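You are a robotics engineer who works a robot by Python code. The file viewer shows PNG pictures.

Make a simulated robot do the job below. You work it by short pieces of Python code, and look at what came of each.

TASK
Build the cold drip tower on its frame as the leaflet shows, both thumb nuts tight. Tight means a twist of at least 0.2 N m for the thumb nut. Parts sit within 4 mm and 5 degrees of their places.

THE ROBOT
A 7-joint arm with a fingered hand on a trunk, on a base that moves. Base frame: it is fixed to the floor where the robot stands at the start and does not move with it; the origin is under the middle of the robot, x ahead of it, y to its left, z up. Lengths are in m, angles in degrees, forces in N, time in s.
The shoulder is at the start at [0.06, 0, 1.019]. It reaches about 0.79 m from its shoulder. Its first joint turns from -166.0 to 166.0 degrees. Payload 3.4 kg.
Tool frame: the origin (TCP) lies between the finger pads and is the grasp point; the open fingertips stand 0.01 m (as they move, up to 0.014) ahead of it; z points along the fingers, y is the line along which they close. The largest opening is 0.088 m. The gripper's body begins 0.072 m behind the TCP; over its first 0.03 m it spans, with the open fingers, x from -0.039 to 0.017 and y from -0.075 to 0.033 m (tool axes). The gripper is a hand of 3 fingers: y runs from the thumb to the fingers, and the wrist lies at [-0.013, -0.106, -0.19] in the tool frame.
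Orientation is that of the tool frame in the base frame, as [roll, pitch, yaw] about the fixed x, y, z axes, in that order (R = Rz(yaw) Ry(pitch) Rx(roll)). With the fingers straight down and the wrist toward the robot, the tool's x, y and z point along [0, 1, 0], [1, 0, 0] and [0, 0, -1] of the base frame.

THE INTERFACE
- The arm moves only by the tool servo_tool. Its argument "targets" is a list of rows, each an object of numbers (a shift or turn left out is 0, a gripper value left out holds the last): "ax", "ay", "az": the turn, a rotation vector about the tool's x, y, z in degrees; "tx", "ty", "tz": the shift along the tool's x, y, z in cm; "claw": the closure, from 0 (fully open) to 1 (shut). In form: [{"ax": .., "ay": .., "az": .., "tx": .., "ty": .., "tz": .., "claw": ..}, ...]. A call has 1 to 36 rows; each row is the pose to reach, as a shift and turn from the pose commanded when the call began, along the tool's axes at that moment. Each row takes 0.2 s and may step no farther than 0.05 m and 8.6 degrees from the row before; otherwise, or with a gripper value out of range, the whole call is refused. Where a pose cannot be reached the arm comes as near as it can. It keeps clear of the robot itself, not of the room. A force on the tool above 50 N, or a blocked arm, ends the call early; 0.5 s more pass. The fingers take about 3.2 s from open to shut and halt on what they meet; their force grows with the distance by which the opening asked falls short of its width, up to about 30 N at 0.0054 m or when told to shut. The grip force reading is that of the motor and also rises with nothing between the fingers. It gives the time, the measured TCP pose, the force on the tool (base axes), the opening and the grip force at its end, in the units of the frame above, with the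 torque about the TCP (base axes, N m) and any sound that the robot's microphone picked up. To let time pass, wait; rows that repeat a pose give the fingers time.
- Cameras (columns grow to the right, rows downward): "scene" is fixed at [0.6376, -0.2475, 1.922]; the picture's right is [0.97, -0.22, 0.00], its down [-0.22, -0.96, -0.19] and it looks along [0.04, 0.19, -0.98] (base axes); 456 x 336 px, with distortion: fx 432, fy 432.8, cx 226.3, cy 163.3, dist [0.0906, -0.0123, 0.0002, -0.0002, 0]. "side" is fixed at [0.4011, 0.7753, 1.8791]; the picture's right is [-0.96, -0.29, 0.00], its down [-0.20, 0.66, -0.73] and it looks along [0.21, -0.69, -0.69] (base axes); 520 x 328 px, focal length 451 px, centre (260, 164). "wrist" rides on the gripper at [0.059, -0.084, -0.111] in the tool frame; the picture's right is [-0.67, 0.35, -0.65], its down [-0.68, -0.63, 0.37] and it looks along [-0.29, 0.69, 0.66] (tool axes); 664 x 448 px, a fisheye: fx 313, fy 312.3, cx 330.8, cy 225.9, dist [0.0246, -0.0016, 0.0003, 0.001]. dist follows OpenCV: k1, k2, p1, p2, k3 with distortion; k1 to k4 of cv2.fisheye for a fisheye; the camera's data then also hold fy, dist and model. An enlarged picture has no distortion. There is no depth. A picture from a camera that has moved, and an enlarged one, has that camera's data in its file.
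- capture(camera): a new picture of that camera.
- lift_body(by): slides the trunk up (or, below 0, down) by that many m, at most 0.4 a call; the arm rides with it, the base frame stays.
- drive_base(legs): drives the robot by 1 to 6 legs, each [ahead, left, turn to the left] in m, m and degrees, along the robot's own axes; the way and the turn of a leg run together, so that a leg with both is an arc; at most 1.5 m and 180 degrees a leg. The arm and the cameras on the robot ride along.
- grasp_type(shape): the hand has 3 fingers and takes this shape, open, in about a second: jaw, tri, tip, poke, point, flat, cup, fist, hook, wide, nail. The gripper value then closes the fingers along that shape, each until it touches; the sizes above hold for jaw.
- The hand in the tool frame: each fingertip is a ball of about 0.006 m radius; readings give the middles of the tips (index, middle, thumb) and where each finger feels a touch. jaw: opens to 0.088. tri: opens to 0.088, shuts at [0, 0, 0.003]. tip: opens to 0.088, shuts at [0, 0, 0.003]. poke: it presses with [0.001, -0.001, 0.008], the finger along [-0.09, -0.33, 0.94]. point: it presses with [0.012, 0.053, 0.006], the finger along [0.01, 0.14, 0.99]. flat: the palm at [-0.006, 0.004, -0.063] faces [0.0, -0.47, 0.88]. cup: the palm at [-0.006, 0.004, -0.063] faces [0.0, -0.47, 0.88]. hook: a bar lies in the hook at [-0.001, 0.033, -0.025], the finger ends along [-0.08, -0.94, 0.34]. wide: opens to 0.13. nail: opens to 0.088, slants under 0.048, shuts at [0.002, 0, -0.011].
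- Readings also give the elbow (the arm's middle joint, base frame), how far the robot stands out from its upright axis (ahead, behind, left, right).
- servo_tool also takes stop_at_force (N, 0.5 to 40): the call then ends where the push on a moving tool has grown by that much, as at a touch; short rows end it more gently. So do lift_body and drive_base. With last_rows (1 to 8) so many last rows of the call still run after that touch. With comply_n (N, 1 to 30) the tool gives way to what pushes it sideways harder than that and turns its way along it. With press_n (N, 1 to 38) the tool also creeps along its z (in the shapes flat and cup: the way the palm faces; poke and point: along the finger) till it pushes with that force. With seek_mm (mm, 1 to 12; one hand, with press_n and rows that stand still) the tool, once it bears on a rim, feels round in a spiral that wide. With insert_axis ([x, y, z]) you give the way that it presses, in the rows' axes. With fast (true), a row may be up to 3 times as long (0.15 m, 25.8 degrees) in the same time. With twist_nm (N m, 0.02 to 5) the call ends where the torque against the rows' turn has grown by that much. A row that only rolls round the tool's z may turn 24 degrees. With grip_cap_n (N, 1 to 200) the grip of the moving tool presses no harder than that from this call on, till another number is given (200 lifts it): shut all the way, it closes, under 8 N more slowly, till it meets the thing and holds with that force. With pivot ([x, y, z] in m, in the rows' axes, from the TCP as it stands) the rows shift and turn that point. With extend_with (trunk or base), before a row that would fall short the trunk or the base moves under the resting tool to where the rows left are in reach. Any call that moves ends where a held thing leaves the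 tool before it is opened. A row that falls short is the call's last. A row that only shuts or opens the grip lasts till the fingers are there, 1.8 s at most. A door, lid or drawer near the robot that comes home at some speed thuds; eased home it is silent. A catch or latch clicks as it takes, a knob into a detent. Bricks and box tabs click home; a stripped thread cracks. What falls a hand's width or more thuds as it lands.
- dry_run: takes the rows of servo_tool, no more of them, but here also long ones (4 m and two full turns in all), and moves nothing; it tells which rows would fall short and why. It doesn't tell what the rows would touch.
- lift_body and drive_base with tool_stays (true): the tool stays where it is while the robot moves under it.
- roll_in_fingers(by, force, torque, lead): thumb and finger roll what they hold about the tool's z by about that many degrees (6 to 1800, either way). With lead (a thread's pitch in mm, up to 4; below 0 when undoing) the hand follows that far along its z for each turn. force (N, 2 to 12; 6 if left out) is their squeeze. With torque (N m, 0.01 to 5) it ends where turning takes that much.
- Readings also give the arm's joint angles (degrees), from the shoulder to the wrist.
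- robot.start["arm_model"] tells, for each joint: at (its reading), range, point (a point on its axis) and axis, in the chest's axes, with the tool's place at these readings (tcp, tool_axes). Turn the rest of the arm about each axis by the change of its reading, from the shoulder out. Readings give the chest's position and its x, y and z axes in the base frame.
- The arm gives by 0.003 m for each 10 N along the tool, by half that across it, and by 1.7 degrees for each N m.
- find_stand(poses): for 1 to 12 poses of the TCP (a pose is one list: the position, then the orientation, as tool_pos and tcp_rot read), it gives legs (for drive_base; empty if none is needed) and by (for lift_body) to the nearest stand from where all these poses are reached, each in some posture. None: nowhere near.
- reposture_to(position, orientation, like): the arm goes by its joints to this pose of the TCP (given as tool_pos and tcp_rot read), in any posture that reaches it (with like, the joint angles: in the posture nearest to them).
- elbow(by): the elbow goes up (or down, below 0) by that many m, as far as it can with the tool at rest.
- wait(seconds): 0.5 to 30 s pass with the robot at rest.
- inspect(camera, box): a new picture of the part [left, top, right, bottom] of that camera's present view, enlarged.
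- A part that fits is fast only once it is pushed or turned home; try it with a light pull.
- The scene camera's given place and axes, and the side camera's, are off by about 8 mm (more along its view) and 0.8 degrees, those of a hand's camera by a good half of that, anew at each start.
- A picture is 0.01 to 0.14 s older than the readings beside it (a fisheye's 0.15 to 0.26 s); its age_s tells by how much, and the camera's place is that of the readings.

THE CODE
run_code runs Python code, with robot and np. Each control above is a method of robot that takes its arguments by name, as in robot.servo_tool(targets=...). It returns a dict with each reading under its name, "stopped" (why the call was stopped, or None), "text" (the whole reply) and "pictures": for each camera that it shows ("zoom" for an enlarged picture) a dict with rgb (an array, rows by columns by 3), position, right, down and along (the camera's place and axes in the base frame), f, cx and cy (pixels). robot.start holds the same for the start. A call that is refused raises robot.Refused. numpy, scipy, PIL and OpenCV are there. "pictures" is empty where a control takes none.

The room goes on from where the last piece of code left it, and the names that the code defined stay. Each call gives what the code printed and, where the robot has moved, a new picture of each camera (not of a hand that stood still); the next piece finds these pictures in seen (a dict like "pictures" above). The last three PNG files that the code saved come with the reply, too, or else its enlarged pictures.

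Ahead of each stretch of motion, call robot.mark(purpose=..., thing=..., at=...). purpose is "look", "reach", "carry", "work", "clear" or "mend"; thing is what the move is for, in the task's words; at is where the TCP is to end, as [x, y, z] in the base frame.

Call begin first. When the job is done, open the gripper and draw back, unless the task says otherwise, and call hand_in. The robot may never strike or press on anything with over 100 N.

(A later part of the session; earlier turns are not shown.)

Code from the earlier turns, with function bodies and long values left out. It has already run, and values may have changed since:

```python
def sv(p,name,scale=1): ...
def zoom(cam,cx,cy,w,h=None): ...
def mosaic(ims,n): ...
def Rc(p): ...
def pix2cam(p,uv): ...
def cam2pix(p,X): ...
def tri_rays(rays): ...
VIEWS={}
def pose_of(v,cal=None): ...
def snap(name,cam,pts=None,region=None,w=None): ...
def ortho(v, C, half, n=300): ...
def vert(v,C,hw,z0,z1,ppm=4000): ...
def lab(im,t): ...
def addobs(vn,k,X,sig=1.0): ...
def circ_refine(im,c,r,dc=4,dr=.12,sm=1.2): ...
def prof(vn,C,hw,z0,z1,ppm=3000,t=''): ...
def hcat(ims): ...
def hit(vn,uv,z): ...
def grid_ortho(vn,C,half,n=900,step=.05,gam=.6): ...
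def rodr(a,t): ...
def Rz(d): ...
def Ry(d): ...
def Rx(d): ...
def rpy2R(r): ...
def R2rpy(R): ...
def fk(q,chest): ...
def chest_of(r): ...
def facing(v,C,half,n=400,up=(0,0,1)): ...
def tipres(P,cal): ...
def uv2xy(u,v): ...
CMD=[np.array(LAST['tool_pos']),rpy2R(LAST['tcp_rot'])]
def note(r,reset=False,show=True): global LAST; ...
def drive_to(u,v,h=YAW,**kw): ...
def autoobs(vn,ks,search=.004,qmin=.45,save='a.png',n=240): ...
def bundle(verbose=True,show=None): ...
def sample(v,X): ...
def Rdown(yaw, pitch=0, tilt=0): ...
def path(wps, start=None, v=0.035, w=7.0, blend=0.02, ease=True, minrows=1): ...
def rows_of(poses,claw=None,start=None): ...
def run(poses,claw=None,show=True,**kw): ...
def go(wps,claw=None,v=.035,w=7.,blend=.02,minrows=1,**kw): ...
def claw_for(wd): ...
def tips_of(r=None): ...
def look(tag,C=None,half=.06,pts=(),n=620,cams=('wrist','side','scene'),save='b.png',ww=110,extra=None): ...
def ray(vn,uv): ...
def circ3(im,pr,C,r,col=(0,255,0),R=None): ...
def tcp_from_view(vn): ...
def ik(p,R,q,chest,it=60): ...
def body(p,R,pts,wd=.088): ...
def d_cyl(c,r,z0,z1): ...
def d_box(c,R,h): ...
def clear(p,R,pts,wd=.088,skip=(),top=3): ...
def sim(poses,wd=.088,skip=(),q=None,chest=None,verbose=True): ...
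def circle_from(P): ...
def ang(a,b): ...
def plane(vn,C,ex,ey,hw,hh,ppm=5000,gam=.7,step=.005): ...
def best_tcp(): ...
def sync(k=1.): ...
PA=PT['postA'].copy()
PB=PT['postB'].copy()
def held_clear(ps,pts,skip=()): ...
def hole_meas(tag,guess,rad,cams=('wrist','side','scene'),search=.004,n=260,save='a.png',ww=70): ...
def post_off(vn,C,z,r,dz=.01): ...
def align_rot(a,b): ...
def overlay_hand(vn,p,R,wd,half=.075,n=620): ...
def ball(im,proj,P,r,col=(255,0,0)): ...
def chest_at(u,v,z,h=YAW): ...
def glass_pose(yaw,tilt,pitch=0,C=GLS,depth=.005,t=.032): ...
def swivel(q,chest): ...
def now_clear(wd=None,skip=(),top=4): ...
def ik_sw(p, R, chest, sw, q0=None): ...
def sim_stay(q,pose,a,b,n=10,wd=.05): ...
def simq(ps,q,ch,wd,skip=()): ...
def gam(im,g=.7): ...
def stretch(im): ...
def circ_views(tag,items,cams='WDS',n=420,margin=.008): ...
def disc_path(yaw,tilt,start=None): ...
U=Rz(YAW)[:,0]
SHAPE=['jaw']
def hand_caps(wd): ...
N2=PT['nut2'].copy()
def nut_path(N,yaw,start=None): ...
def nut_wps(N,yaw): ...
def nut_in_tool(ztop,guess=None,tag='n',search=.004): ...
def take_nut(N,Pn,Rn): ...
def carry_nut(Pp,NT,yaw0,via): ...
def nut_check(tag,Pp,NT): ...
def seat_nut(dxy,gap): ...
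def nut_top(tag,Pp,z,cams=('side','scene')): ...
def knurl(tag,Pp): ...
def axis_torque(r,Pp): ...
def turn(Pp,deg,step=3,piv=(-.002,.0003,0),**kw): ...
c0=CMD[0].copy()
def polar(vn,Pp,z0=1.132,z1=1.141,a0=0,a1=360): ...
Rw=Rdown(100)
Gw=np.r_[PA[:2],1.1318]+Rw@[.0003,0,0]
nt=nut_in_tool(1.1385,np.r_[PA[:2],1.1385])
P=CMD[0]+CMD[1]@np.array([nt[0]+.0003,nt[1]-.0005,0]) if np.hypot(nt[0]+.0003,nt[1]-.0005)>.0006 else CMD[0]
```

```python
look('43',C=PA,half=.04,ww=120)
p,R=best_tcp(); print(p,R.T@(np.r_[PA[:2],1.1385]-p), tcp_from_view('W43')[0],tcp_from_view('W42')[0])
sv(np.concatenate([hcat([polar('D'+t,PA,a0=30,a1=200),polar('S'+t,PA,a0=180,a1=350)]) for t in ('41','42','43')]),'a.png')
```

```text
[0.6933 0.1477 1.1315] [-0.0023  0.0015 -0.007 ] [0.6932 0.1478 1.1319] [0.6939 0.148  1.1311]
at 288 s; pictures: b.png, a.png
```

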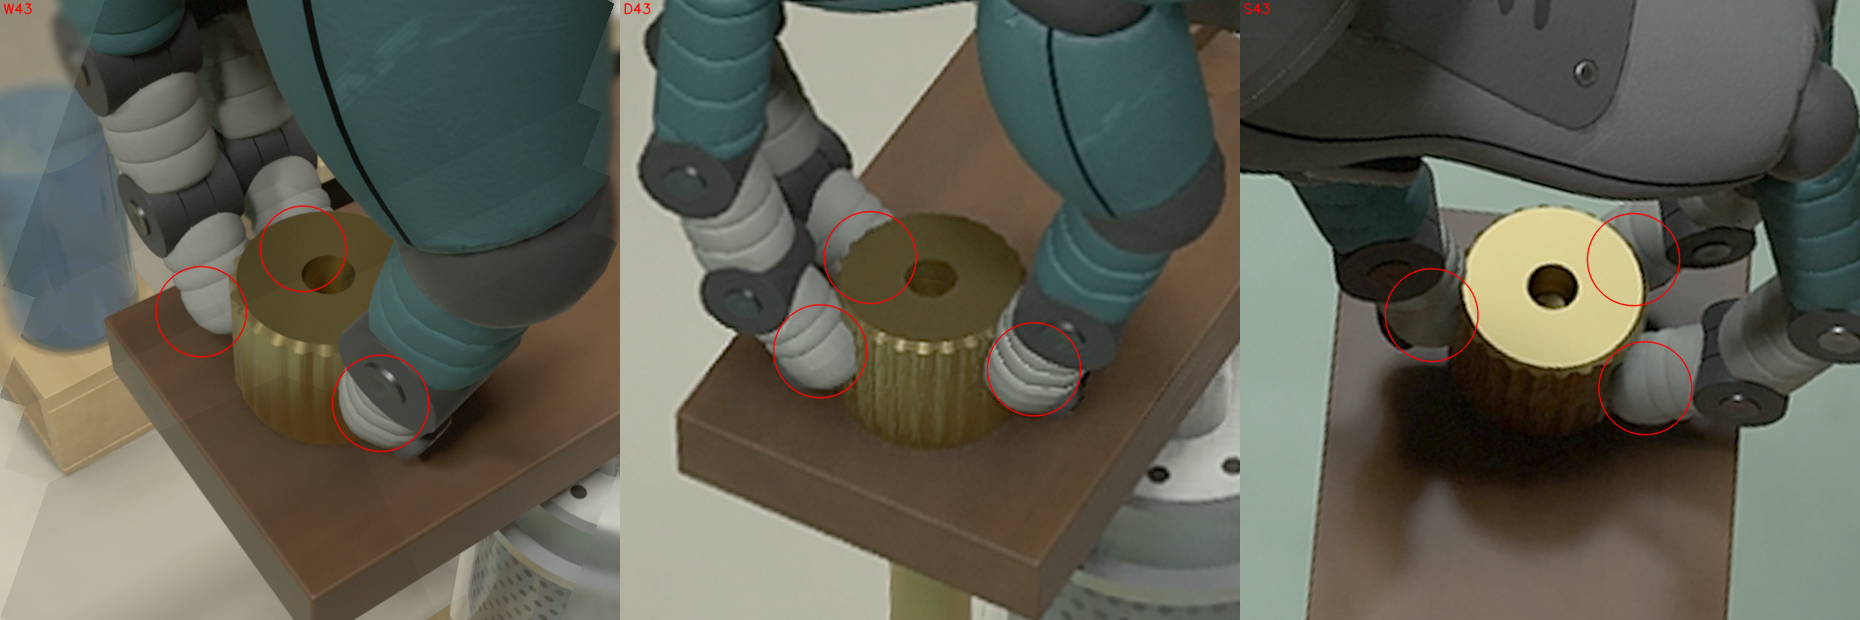

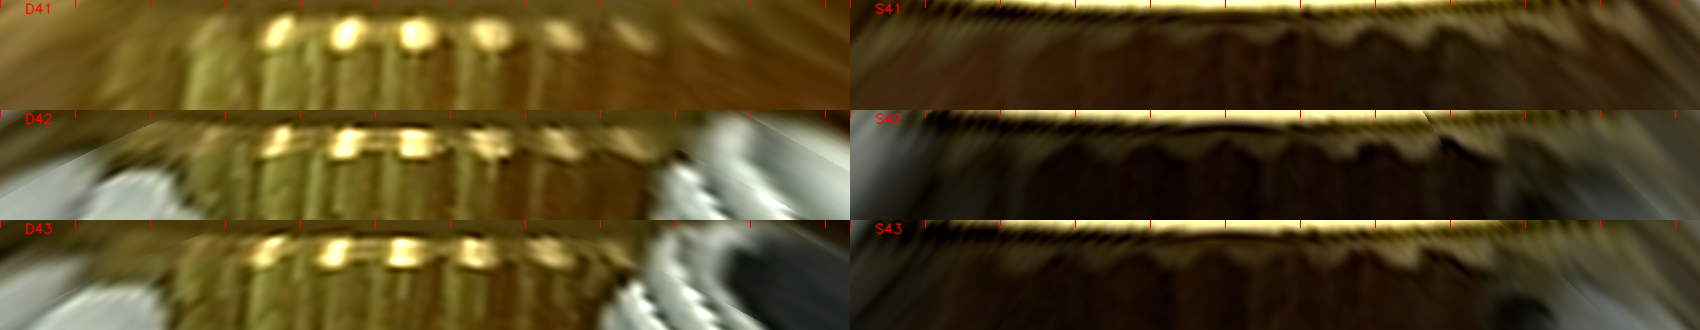

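```python
r=turn(PA,9,step=3,piv=(-.002,-.014,0),twist_nm=.2); print(knurl('a',PA),nut_in_tool(1.1385,np.r_[PA[:2],1.1385]))
look('44',C=PA,half=.04,ww=120)
```

```text
t 289.2 stop None pos [0.6937 0.1478 1.1306] rot [179.5, -0.4, 78.3] meas-cmd [ 0.3  2.6 -0.2] [ 0.04 -0.31  0.5 ]
  F [1.3, 5.7, 0.1] T [0.01, -0.02, 0.33] w 0.0134 g 29.6 q [-39.2, 5.4, 2.6, 86.3, -30.9, 65.3, 57.7] el [0.3409, -0.0368, 1.2971] chest [0.2355, -0.0697, 1.0398]
  tips [[0.0081, 0.0119, 0.002], [-0.0109, 0.0138, 0.0026], [-0.0028, -0.0141, 0.0027]] {'touch': [[0.0062, 0.0098, 0.002], [-0.0098, 0.0105, 0.0025], [-0.0023, -0.0105, 0.0017]], "joints allow a turn about the tool's z of": [60.0, -140.0]}
   torque about the post 0.322 []
(25, -6.6) [-0.0021  0.0006 -0.0076]
at 289 s; pictures: scene, wrist, side, c.png, b.png
```

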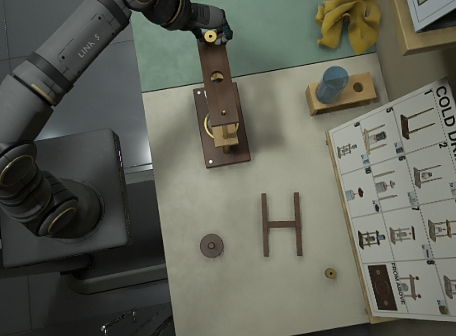

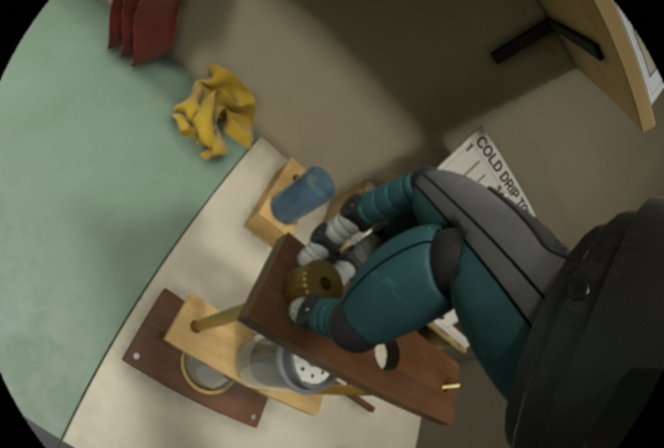

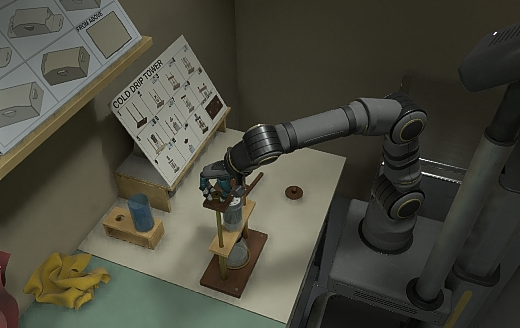

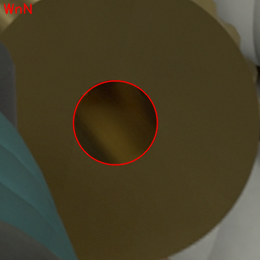

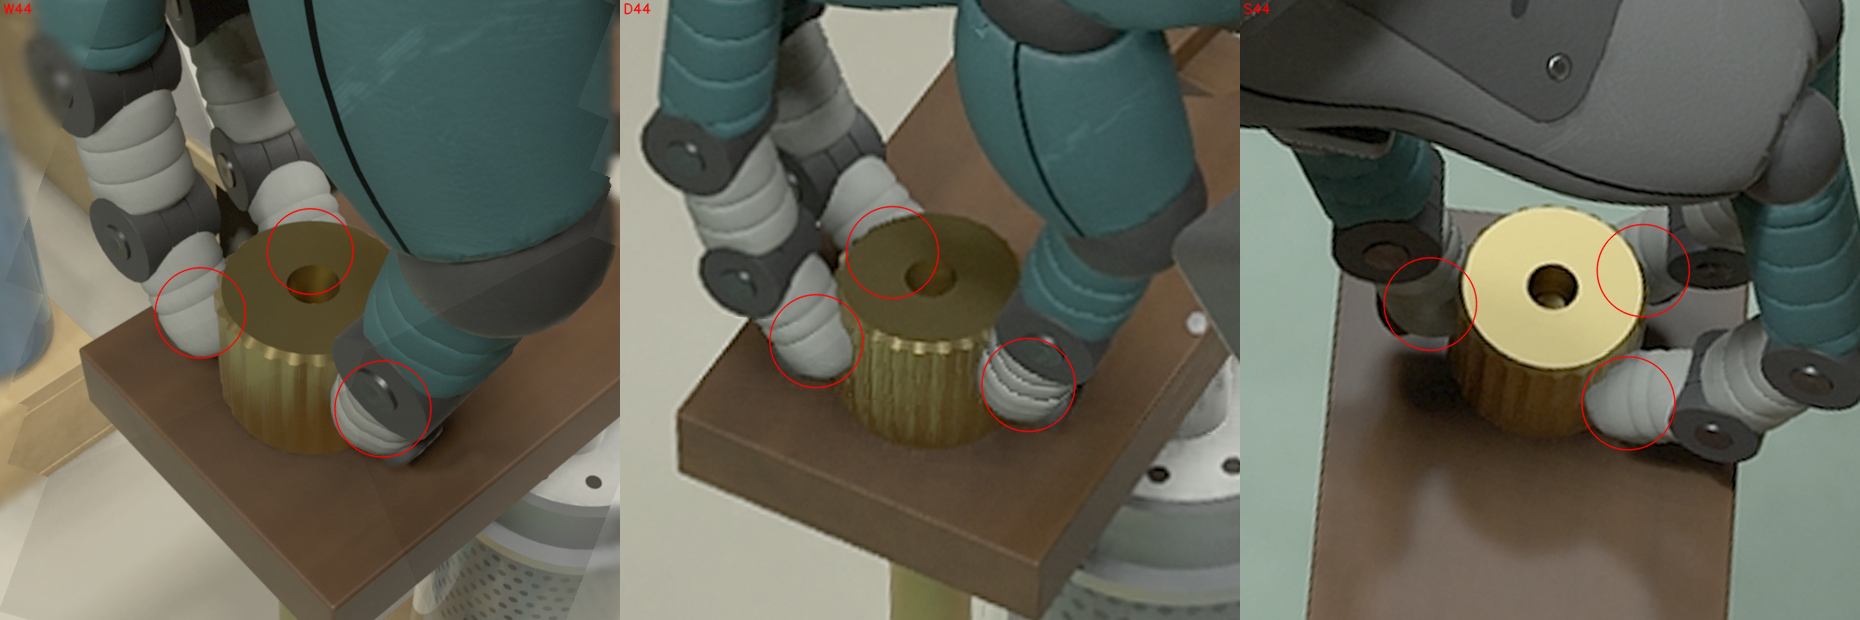

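```python
c0=CMD[0].copy(); up=path([(c0+[0,.001,.045],None,.016)])
robot.mark(purpose='clear',thing='thumb nut',at=[float(x) for x in up[-1][0]])
r=run([(c0+[0,.001,0],CMD[1])]+up,claw_for(.042)); print(knurl('a',PA)); nut_top('45',PA,1.1385)
Pn,Rn,w_=nut_wps(N2,80)
robot.mark(purpose='reach',thing='thumb nut',at=[float(x) for x in Pn])
r=note(robot.grasp_type(shape='tip'),show=False); SHAPE[0]='tip'; sync()
w_[0]=(w_[0][0]+[0,.03,.02],w_[0][1])
ps=path(w_,blend=.035); q,d,e=sim(ps,.05); assert d>.013 and e<.001
H=hole_meas('45b',dict(N=N2),dict(N=.0031),search=.003,cams=('side','scene'))
r=run(ps,claw_for(.04)); print(now_clear())
look('46',C=N2+[0,0,.01],half=.045,ww=120,pts=[N2],extra=lambda im,pr:(circ3(im,pr,N2,.0125),))
H=hole_meas('46b',dict(N=N2),dict(N=.0033),search=.003)
```

```text
t 290.9 stop None pos [0.6937 0.1477 1.1764] rot [180.0, -0.4, 77.3] meas-cmd [0.3 1.5 0.6] [ 0.14  0.17 -0.5 ]
  F [0.7, -0.8, -0.5] T [0.01, -0.01, 0.0] w 0.0425 g 0.1 q [-39.1, 7.7, 3.0, 74.8, -29.4, 74.2, 53.8] el [0.3511, -0.032, 1.2967] chest [0.2352, -0.0709, 1.0389]
  tips [[0.0051, 0.0272, 0.0025], [-0.0101, 0.0263, 0.0027], [-0.0012, -0.0279, 0.0016]] {"joints allow a turn about the tool's z of": [50.0, -120.0]}
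(25, -6.3)
nut top z 1.1386 lateral [-0.07 -0.03]
rows 27 ik err 0.0 q [ 22.1  58.3 -13.3  72.   91.3  24.4 -97.1] elbow [ 0.5085 -0.1842  1.1478] [(0.0138, 'ledge', 'index', 24), (0.0187, 'leaflet', 'index', 23), (0.034, 'nutA', 'thumb', 0), (0.0357, 'postB', 'thumb', 4)]
D45b N [-2.05 -2.62] r 3.07 q 0.52
S45b N [-0.02 -0.1 ] r 3.23 q 1.16
t 301.7 stop None pos [ 0.8581 -0.3655  0.8164] rot [167.0, 0.2, 80.2] meas-cmd [ 1.2 -0.1 -2.1] [-0.2   0.03  0.2 ]
  F [-0.2, 0.3, -0.8] T [0.04, 0.0, 0.01] w 0.0403 g 0.2 q [22.5, 58.6, -12.6, 71.6, 91.1, 24.0, -97.5] el [0.5103, -0.1888, 1.1481] chest [0.2373, -0.0727, 1.0399]
  tips [[-0.0005, 0.0262, 0.0037], [-0.008, -0.0031, -0.0394], [-0.0001, -0.0266, 0.0024]] {"joints allow a turn about the tool's z of": [100.0, -40.0]}
[(0.0177, 'ledge', 'index'), (0.0229, 'leaflet', 'middle'), (0.1549, 'dshelf', 'elbow'), (0.1808, 'postB', 'elbow')]
W46b N [-0.71  1.44] r 3.34 q 1.18
D46b N [-0.03  0.03] r 3.07 q 0.81
S46b N [ 0.57 -2.04] r 3.3 q 0.46
at 302 s; pictures: scene, wrist, side, b.png, a.png
```

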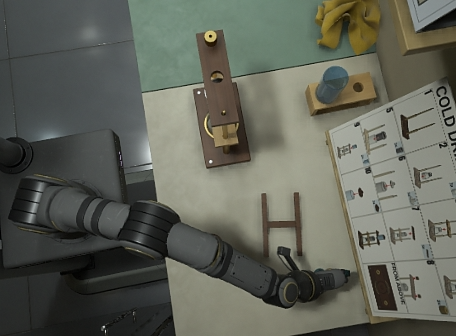

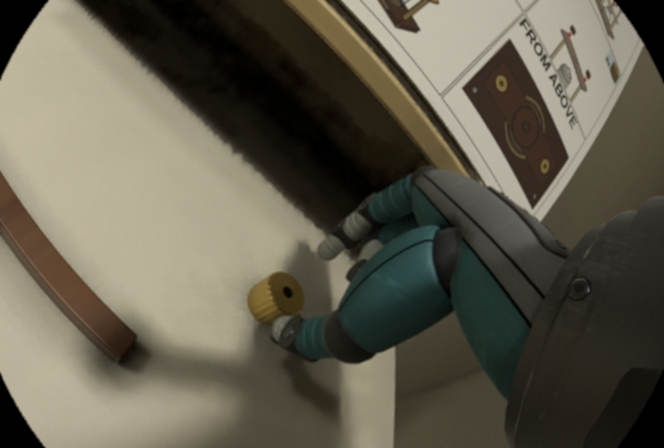

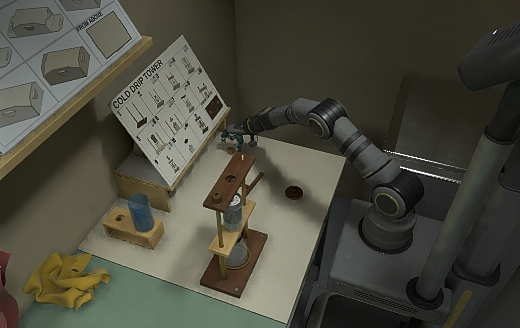

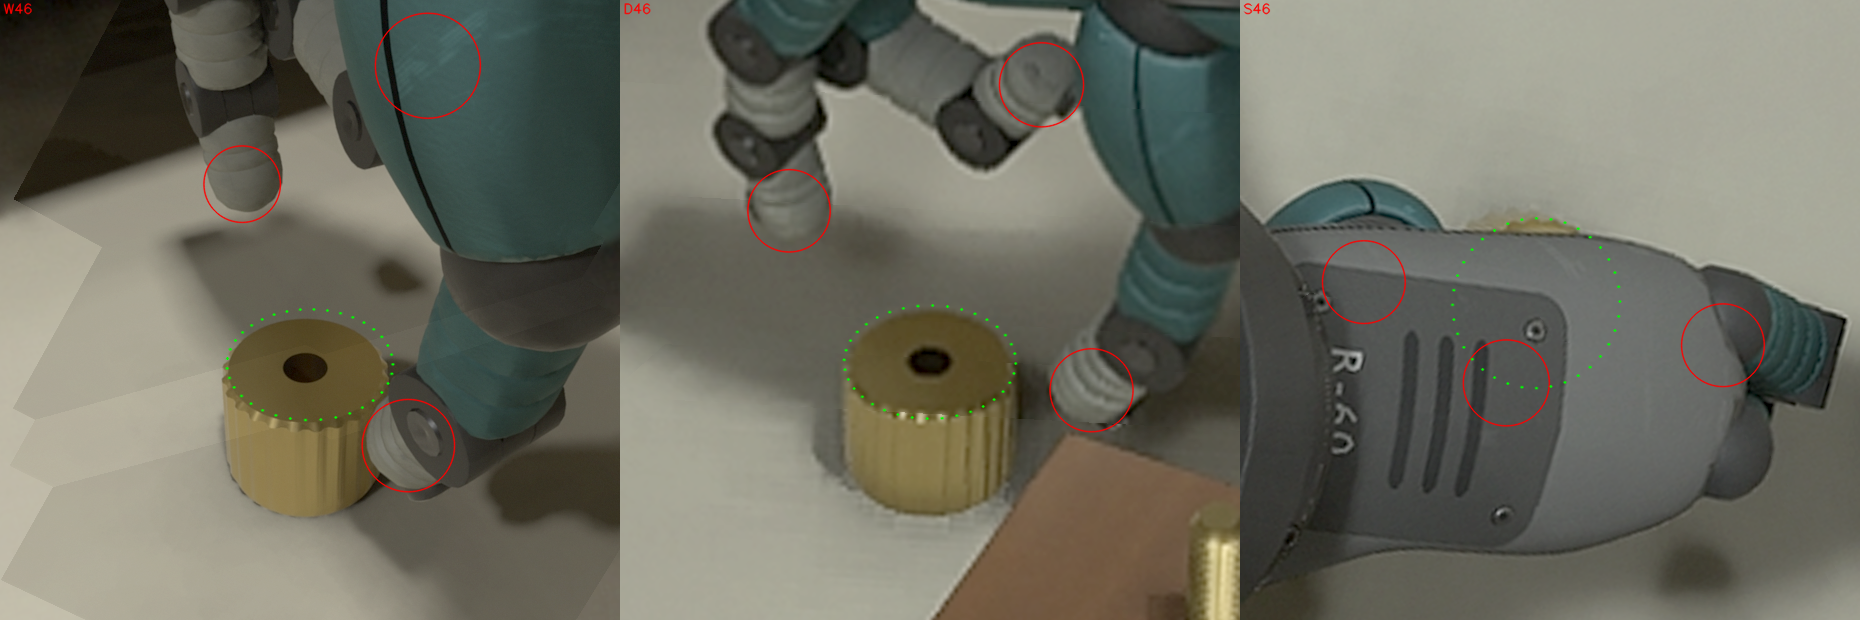

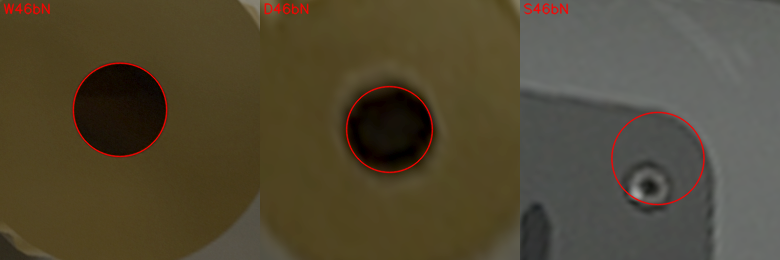

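```python
sync(); ps=path([(Pn+[-.0003,.0007,0],Rn)],v=.008,w=4); sim(ps,.04); r=run(ps,stop_at_force=4); assert not r['stopped']
nt=nut_in_tool(N2[2],N2); print('nut in tool',nt)
P=CMD[0]+CMD[1]@np.array([nt[0],nt[1],0])*.7 if np.hypot(nt[0],nt[1])>.0012 else CMD[0]
r=run([(P,CMD[1])]*2,1,grip_cap_n=10)
NT=nut_in_tool(N2[2],N2); print('nut in tool',NT); assert .018<r['width']<.024 and abs(NT[0])<.0025
sync(); c0=CMD[0].copy(); Rt=Rdown(88); T=PB+[0,0,.026]-Rt@NT
ps=path([(c0+[0,0,.007]-U*.006,None,.008),(c0-U*.05+[0,0,.035],None,.022),(np.array([.73,-.15,1.17]),Rdown(85)),(T+[.005,-.02,.035],Rt,.03),(T+[0,0,.014],Rt,.018),(T,Rt,.01)],blend=.03)
q,d,e=sim(ps,.022,['postB']); sim(ps[3:-3],.022); assert d>.009 and e<.001
robot.mark(purpose='carry',thing='thumb nut',at=[float(x) for x in T-[0,0,.016]])
r=run(ps)
H=nut_check('47',PB,NT); X,e=tri_rays([H[c,'N'] for c in 'DS']); print((X-PB)*1000,e)
```

```text
rows 5 ik err 0.0 q [ 14.3  69.  -29.2  55.2  66.6  35.8 -59. ] elbow [ 0.535  -0.1693  1.1051] [(0.016, 'ledge', 'palm', 4), (0.0232, 'leaflet', 'middle', 0), (0.1234, 'dshelf', 'elbow', 4), (0.1505, 'postB', 'elbow', 4)]
t 303.3 stop None pos [ 0.8594 -0.3647  0.7971] rot [180.0, -0.3, 80.1] meas-cmd [-0.2  0.2  0.6] [ 0.3  -0.05  0.1 ]
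  F [-0.1, 0.2, -0.1] T [-0.01, 0.02, 0.0] w 0.0403 g 0.1 q [14.7, 69.2, -29.0, 54.5, 66.2, 36.2, -58.4] el [0.5332, -0.169, 1.1081] chest [0.2374, -0.0727, 1.0399]
  tips [[-0.0005, 0.0262, 0.0037], [-0.008, -0.0031, -0.0394], [-0.0001, -0.0266, 0.0024]] {"joints allow a turn about the tool's z of": [70.0, -20.0]}
nut in tool [-0.0006  0.0002 -0.0046]
t 305.5 stop None pos [ 0.8593 -0.3648  0.7971] rot [179.9, -0.3, 80.1] meas-cmd [-0.3  0.1  0.6] [ 0.28 -0.15  0.1 ]
  F [0.0, -0.4, 0.8] T [0.0, -0.01, -0.01] w 0.0188 g 4.2 q [14.7, 69.2, -28.9, 54.5, 66.3, 36.2, -58.5] el [0.5332, -0.169, 1.1081] chest [0.2374, -0.0726, 1.0399]
  tips [[-0.0003, 0.0158, 0.0055], [-0.0077, -0.0036, -0.0469], [0.0002, -0.0174, 0.003]] {'mean force': [-0.04, -0.01, 0.33], 'touch': [[-0.0015, 0.0122, 0.005], None, [-0.0005, -0.0129, 0.0018]], "joints allow a turn about the tool's z of": [70.0, -20.0]}
nut in tool [-0.001  -0.0008 -0.0046]
rows 25 ik err 0.0 q [-45.6 -13.8 -24.1 100.9 -20.2  57.3  24.8] elbow [ 0.2843 -0.1083  1.3006] [(0.017, 'ledge', 'palm', 0), (0.0254, 'dshelf', 'index', 24), (0.026, 'leaflet', 'palm', 0), (0.1039, 'glassT', 'index', 24)]
rows 19 ik err 0.0 q [-45.7 -12.9 -25.7  95.5 -18.3  61.2  21.2] elbow [ 0.2877 -0.1064  1.3009] [(0.0383, 'postB', 'thumb', 18), (0.0446, 'leaflet', 'middle', 0), (0.0452, 'ledge', 'index', 0), (0.0497, 'dshelf', 'index', 18)]
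t 311.4 stop None pos [ 0.6878 -0.0016  1.1553] rot [-179.9, 0.3, 87.7] meas-cmd [2.9 1.9 1.4] [-0.3   0.11 -0.3 ]
  F [-0.4, 0.5, -0.3] T [0.01, 0.0, -0.03] w 0.02 g 4.4 q [-42.5, -11.9, -22.1, 99.0, -18.6, 57.6, 23.6] el [0.2875, -0.0988, 1.3005] chest [0.2363, -0.0715, 1.0381]
  tips [[0.0002, 0.0167, 0.0022], [-0.0073, -0.0017, -0.0481], [0.0011, -0.0161, 0.0031]] {'touch': [[-0.0009, 0.0117, 0.003], None, [-0.0008, -0.0115, 0.0029]], "joints allow a turn about the tool's z of": [100.0, -110.0]}
W47h N [-0.71 -0.3 ] r 3.34 q 0.98
D47h N [ 0.95 -0.75] r 3.2 q 0.77
S47h N [-2.97 -1.17] r 2.6 q 0.93
guess [ 2.5074  1.9568 27.0526] WD [ 3.4585  0.4094 25.68  ] [np.float64(0.000606033765003644), np.float64(0.0006060337650037384)]
WDS [ 1.4962  1.4473 27.2241] [np.float64(0.00035451089787180045), np.float64(0.0018186899914614733), np.float64(0.0020738624017584153)]
[ 1.4087  1.25   27.2396] [np.float64(0.0019407516435067291), np.float64(0.0019407516435063891)]
at 311 s; pictures: scene, wrist, side, a.png, b.png, c.png
```

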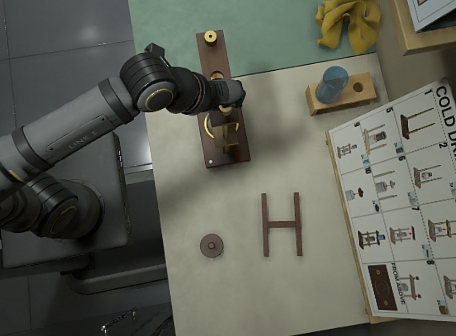

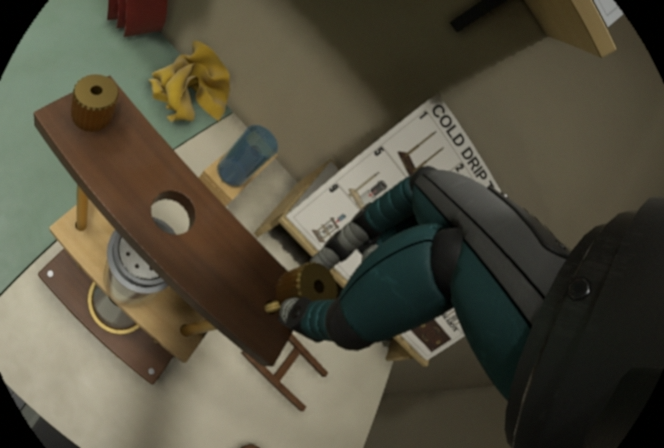

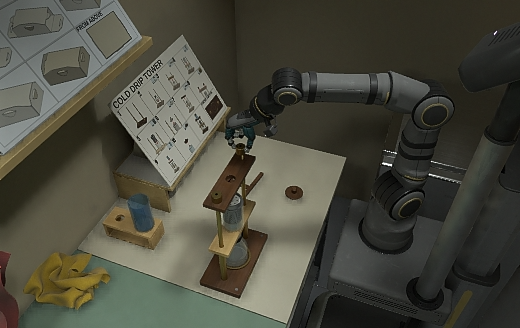

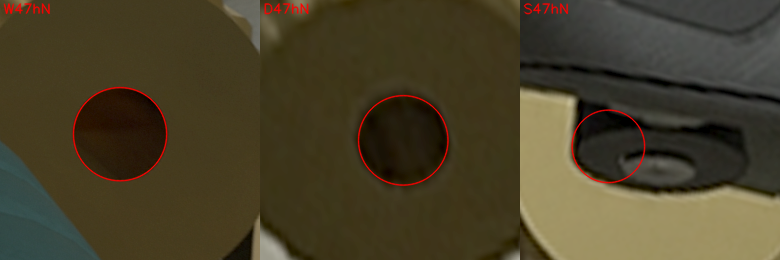

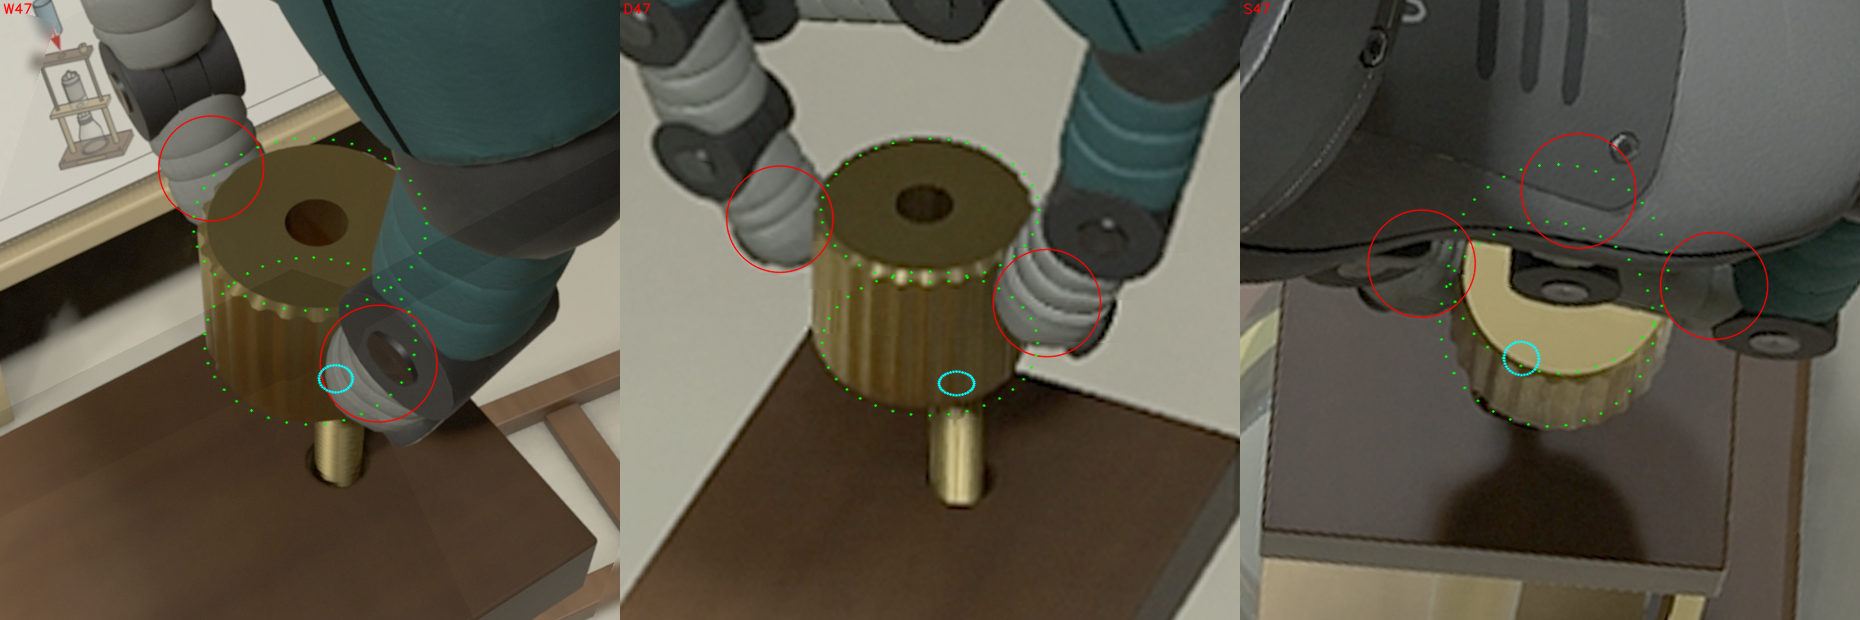

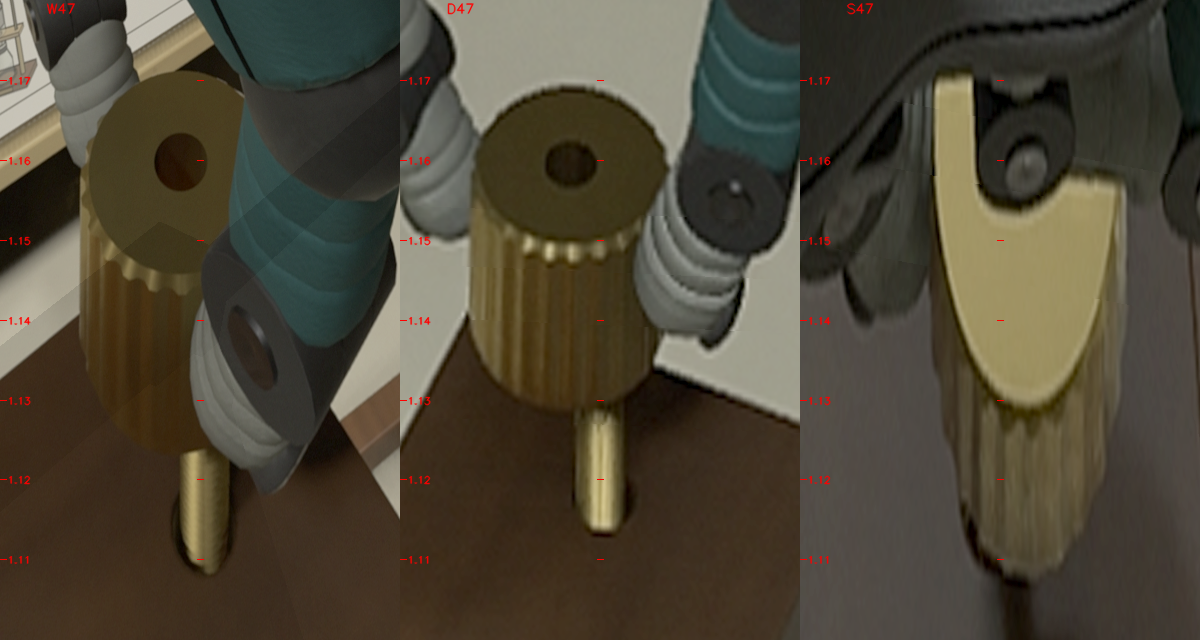

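```python
H2=hole_meas('47r',dict(N=PB+[.0033,.0012,.027]),dict(N=.0115),search=.002,cams=('scene',))
X,e=tri_rays([H['D','N'],H2['S','N']]); print((X-PB)*1000,e); assert max(e)<.0004
c0=CMD[0].copy(); gap=X[2]-.02-PB[2]; dxy=(PB-X)*[1,1,0]
bs=[.001,.002,gap-.003,gap-.001]+list(gap+np.array([.001,.003,.005,.007,.009,.0105,.012,.013]))
r=run([(c0+dxy*min(1,b/.002+.2)+[0,0,-b],CMD[1]) for b in bs],stop_at_force=2.5)
H=nut_check('48',PB,NT); z=nut_top('48t',PB,1.1427)
```

```text
S47r N [ 0.15 -0.17] r 11.44 q 0.85
[ 3.4836  1.0636 26.9181] [np.float64(2.571056737612219e-05), np.float64(2.571056737622532e-05)]
t 314.1 stop stopped in row 11: the force on the tool changed by as much as was asked; the commanded pose now lies on the row's line, as far along as the tool got pos [ 0.6854 -0.0024  1.1378] rot [-179.9, 0.3, 87.7] meas-cmd [0. 0. 0.] [0. 0. 0.]
  F [-1.0, 0.7, -1.6] T [0.01, 0.01, 0.03] w 0.0201 g 4.3 q [-46.0, -13.5, -24.8, 103.2, -21.0, 55.1, 25.8] el [0.2835, -0.1073, 1.3029] chest [0.2363, -0.0714, 1.0385]
  tips [[0.0002, 0.0167, 0.0022], [-0.0082, -0.0021, -0.0466], [0.0001, -0.0167, 0.0015]] {'touch': [[-0.0007, 0.013, 0.0026], None, [-0.0021, -0.0126, 0.0022]], "joints allow a turn about the tool's z of": [100.0, -110.0], 'stopped in row 11': "the force on the tool changed by as much as was asked; the commanded pose now lies on the row's line, as far along as the tool got"}
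W48h N [-0.36 -1.2 ] r 3.33 q 1.08
D48h N [-0.3   0.13] r 3.21 q 0.77
S48h N [ 2.27 -0.44] r 3.35 q 0.68
guess [ 0.2464  0.0274 10.4607] WD [ 0.8175 -1.9225  8.7655] [np.float64(0.0002567342290115643), np.float64(0.00025673422901183955)]
WDS [ 1.1449 -0.9763  9.6277] [np.float64(0.0009370095382114833), np.float64(0.000821844864530179), np.float64(0.001610313645145867)]
nut top z 1.1427 lateral [0. 0.]
at 314 s; pictures: scene, wrist, side, b.png, c.png, a.png
```

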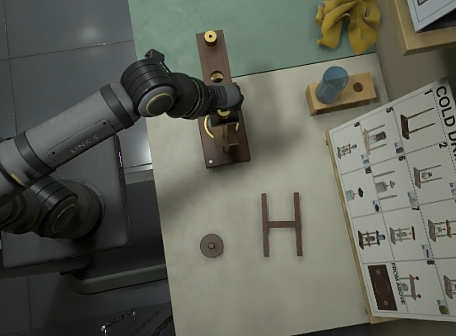

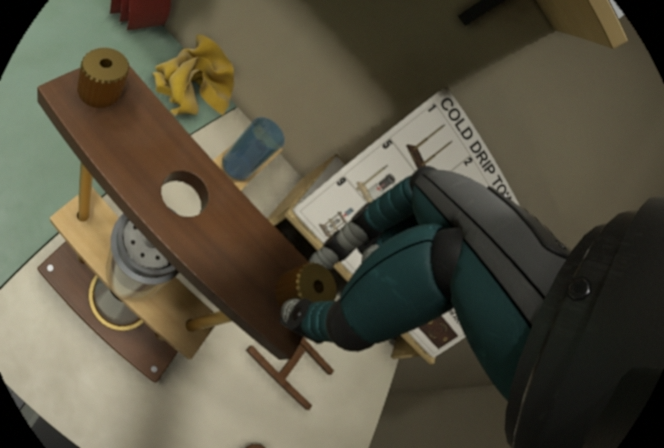

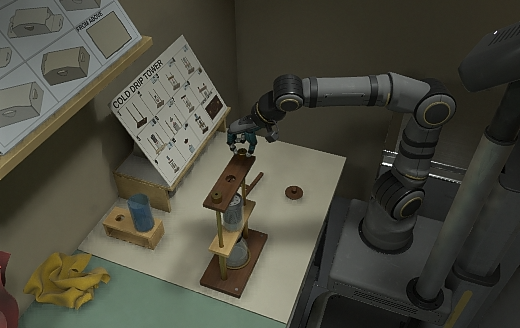

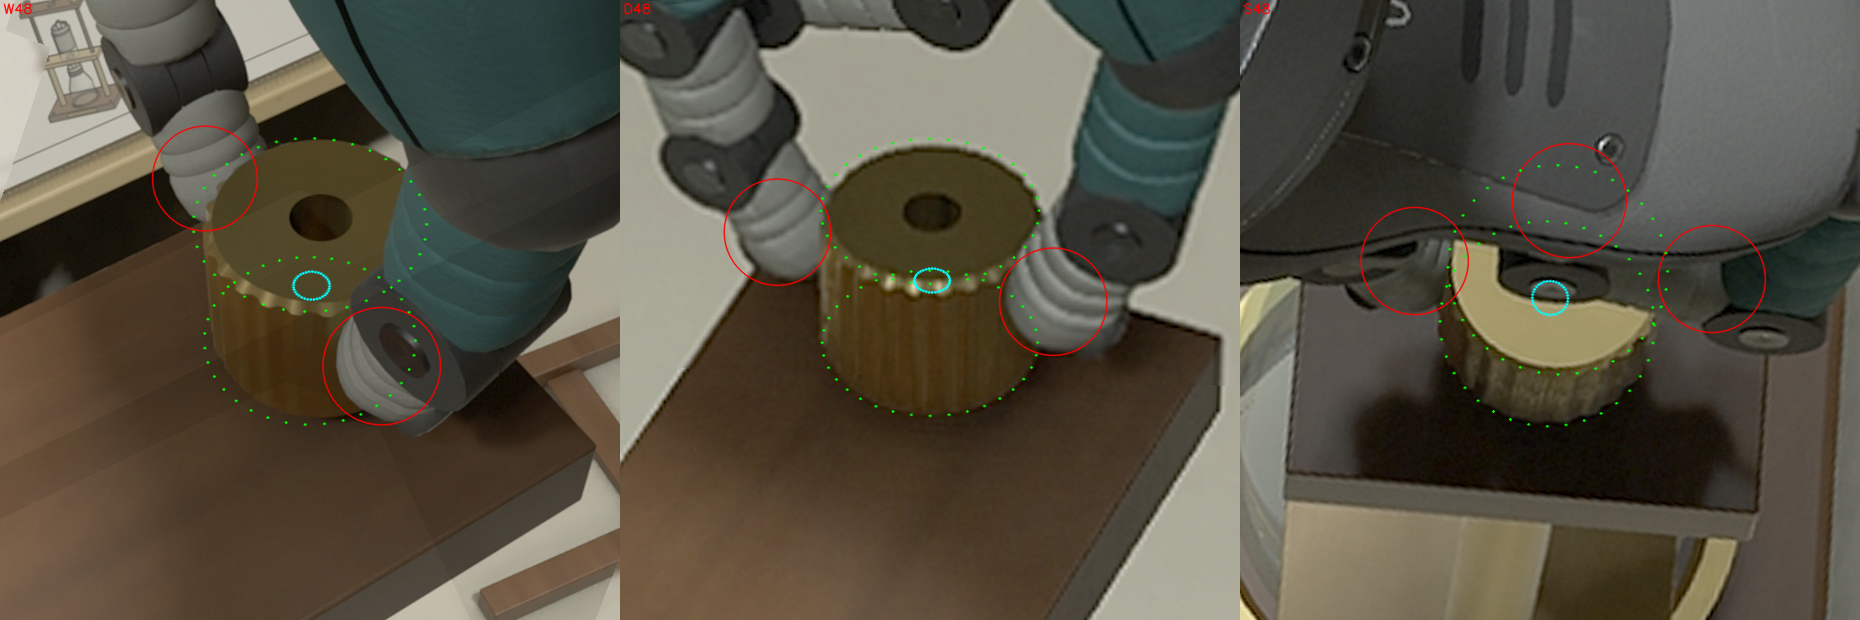

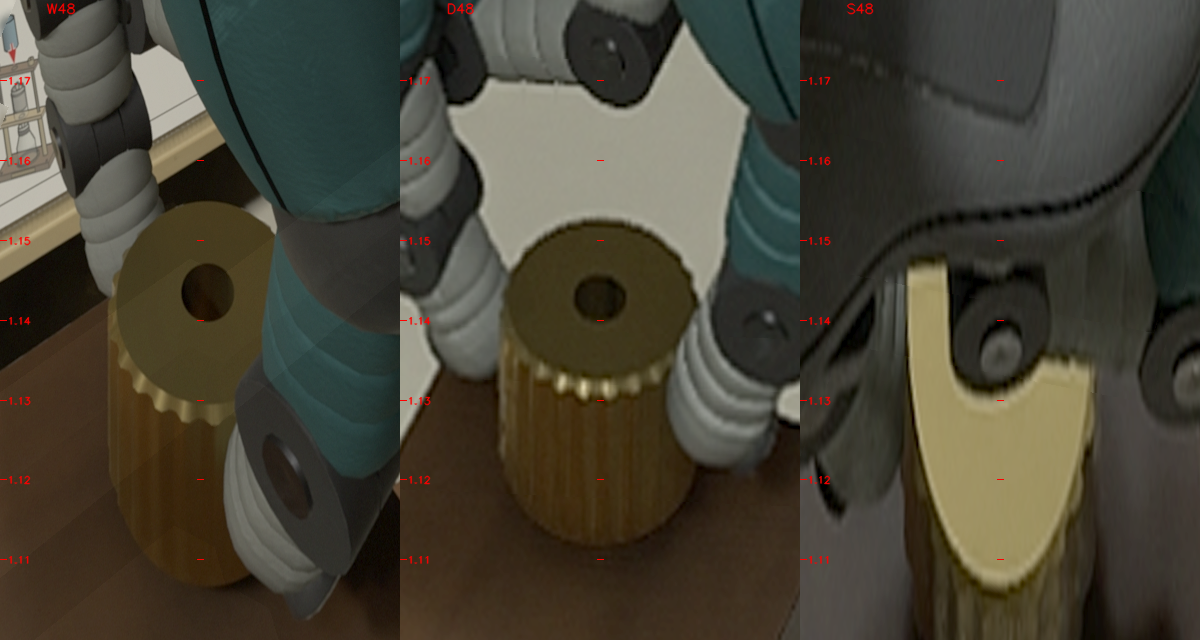

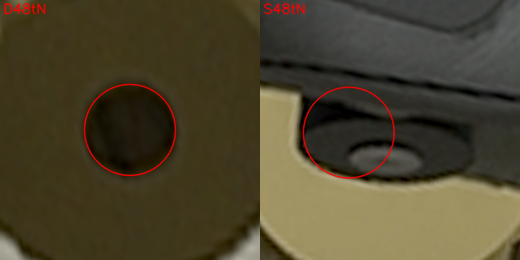

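```python
robot.mark(purpose='work',thing='thumb nut',at=[float(PB[0]),float(PB[1]),1.133])
r=note(robot.roll_in_fingers(by=1140,lead=1.25),reset=True); print(r['text'][-200:])
z=nut_top('49',PB,1.139); print(knurl('a',PB))
look('49b',C=PB,half=.035,ww=120)
```

```text
t 373.4 stop None pos [ 0.6854 -0.0039  1.1353] rot [-179.9, 0.3, 87.7] meas-cmd [0. 0. 0.] [0. 0. 0.]
  F [0.0, 0.5, 0.9] T [0.02, 0.03, 0.02] w 0.0273 g 0.1 q [-45.9, -13.6, -24.7, 104.0, -21.2, 54.4, 26.0] el [0.283, -0.1065, 1.3019] chest [0.2362, -0.0715, 1.0386]
  tips [[0.0073, 0.0191, 0.0032], [-0.0084, -0.0027, -0.0404], [-0.0073, -0.0189, 0.0018]] {'fingers rolled': 1136.0, 'strokes': 30}
out: [0.485, 0.266, 0.27, 0.276]
chest position: [0.2362, -0.0715, 1.0386]
chest axes: [[0.9984, -0.0572, 0.0005], [0.0572, 0.9984, -0.0006], [-0.0005, 0.0006, 1.0]]
fingers rolled: 1136.0
strokes: 30
nut top z 1.1387 lateral [0.02 0.01]
(25, -5.4)
at 373 s; pictures: scene, wrist, side, a.png, b.png
```

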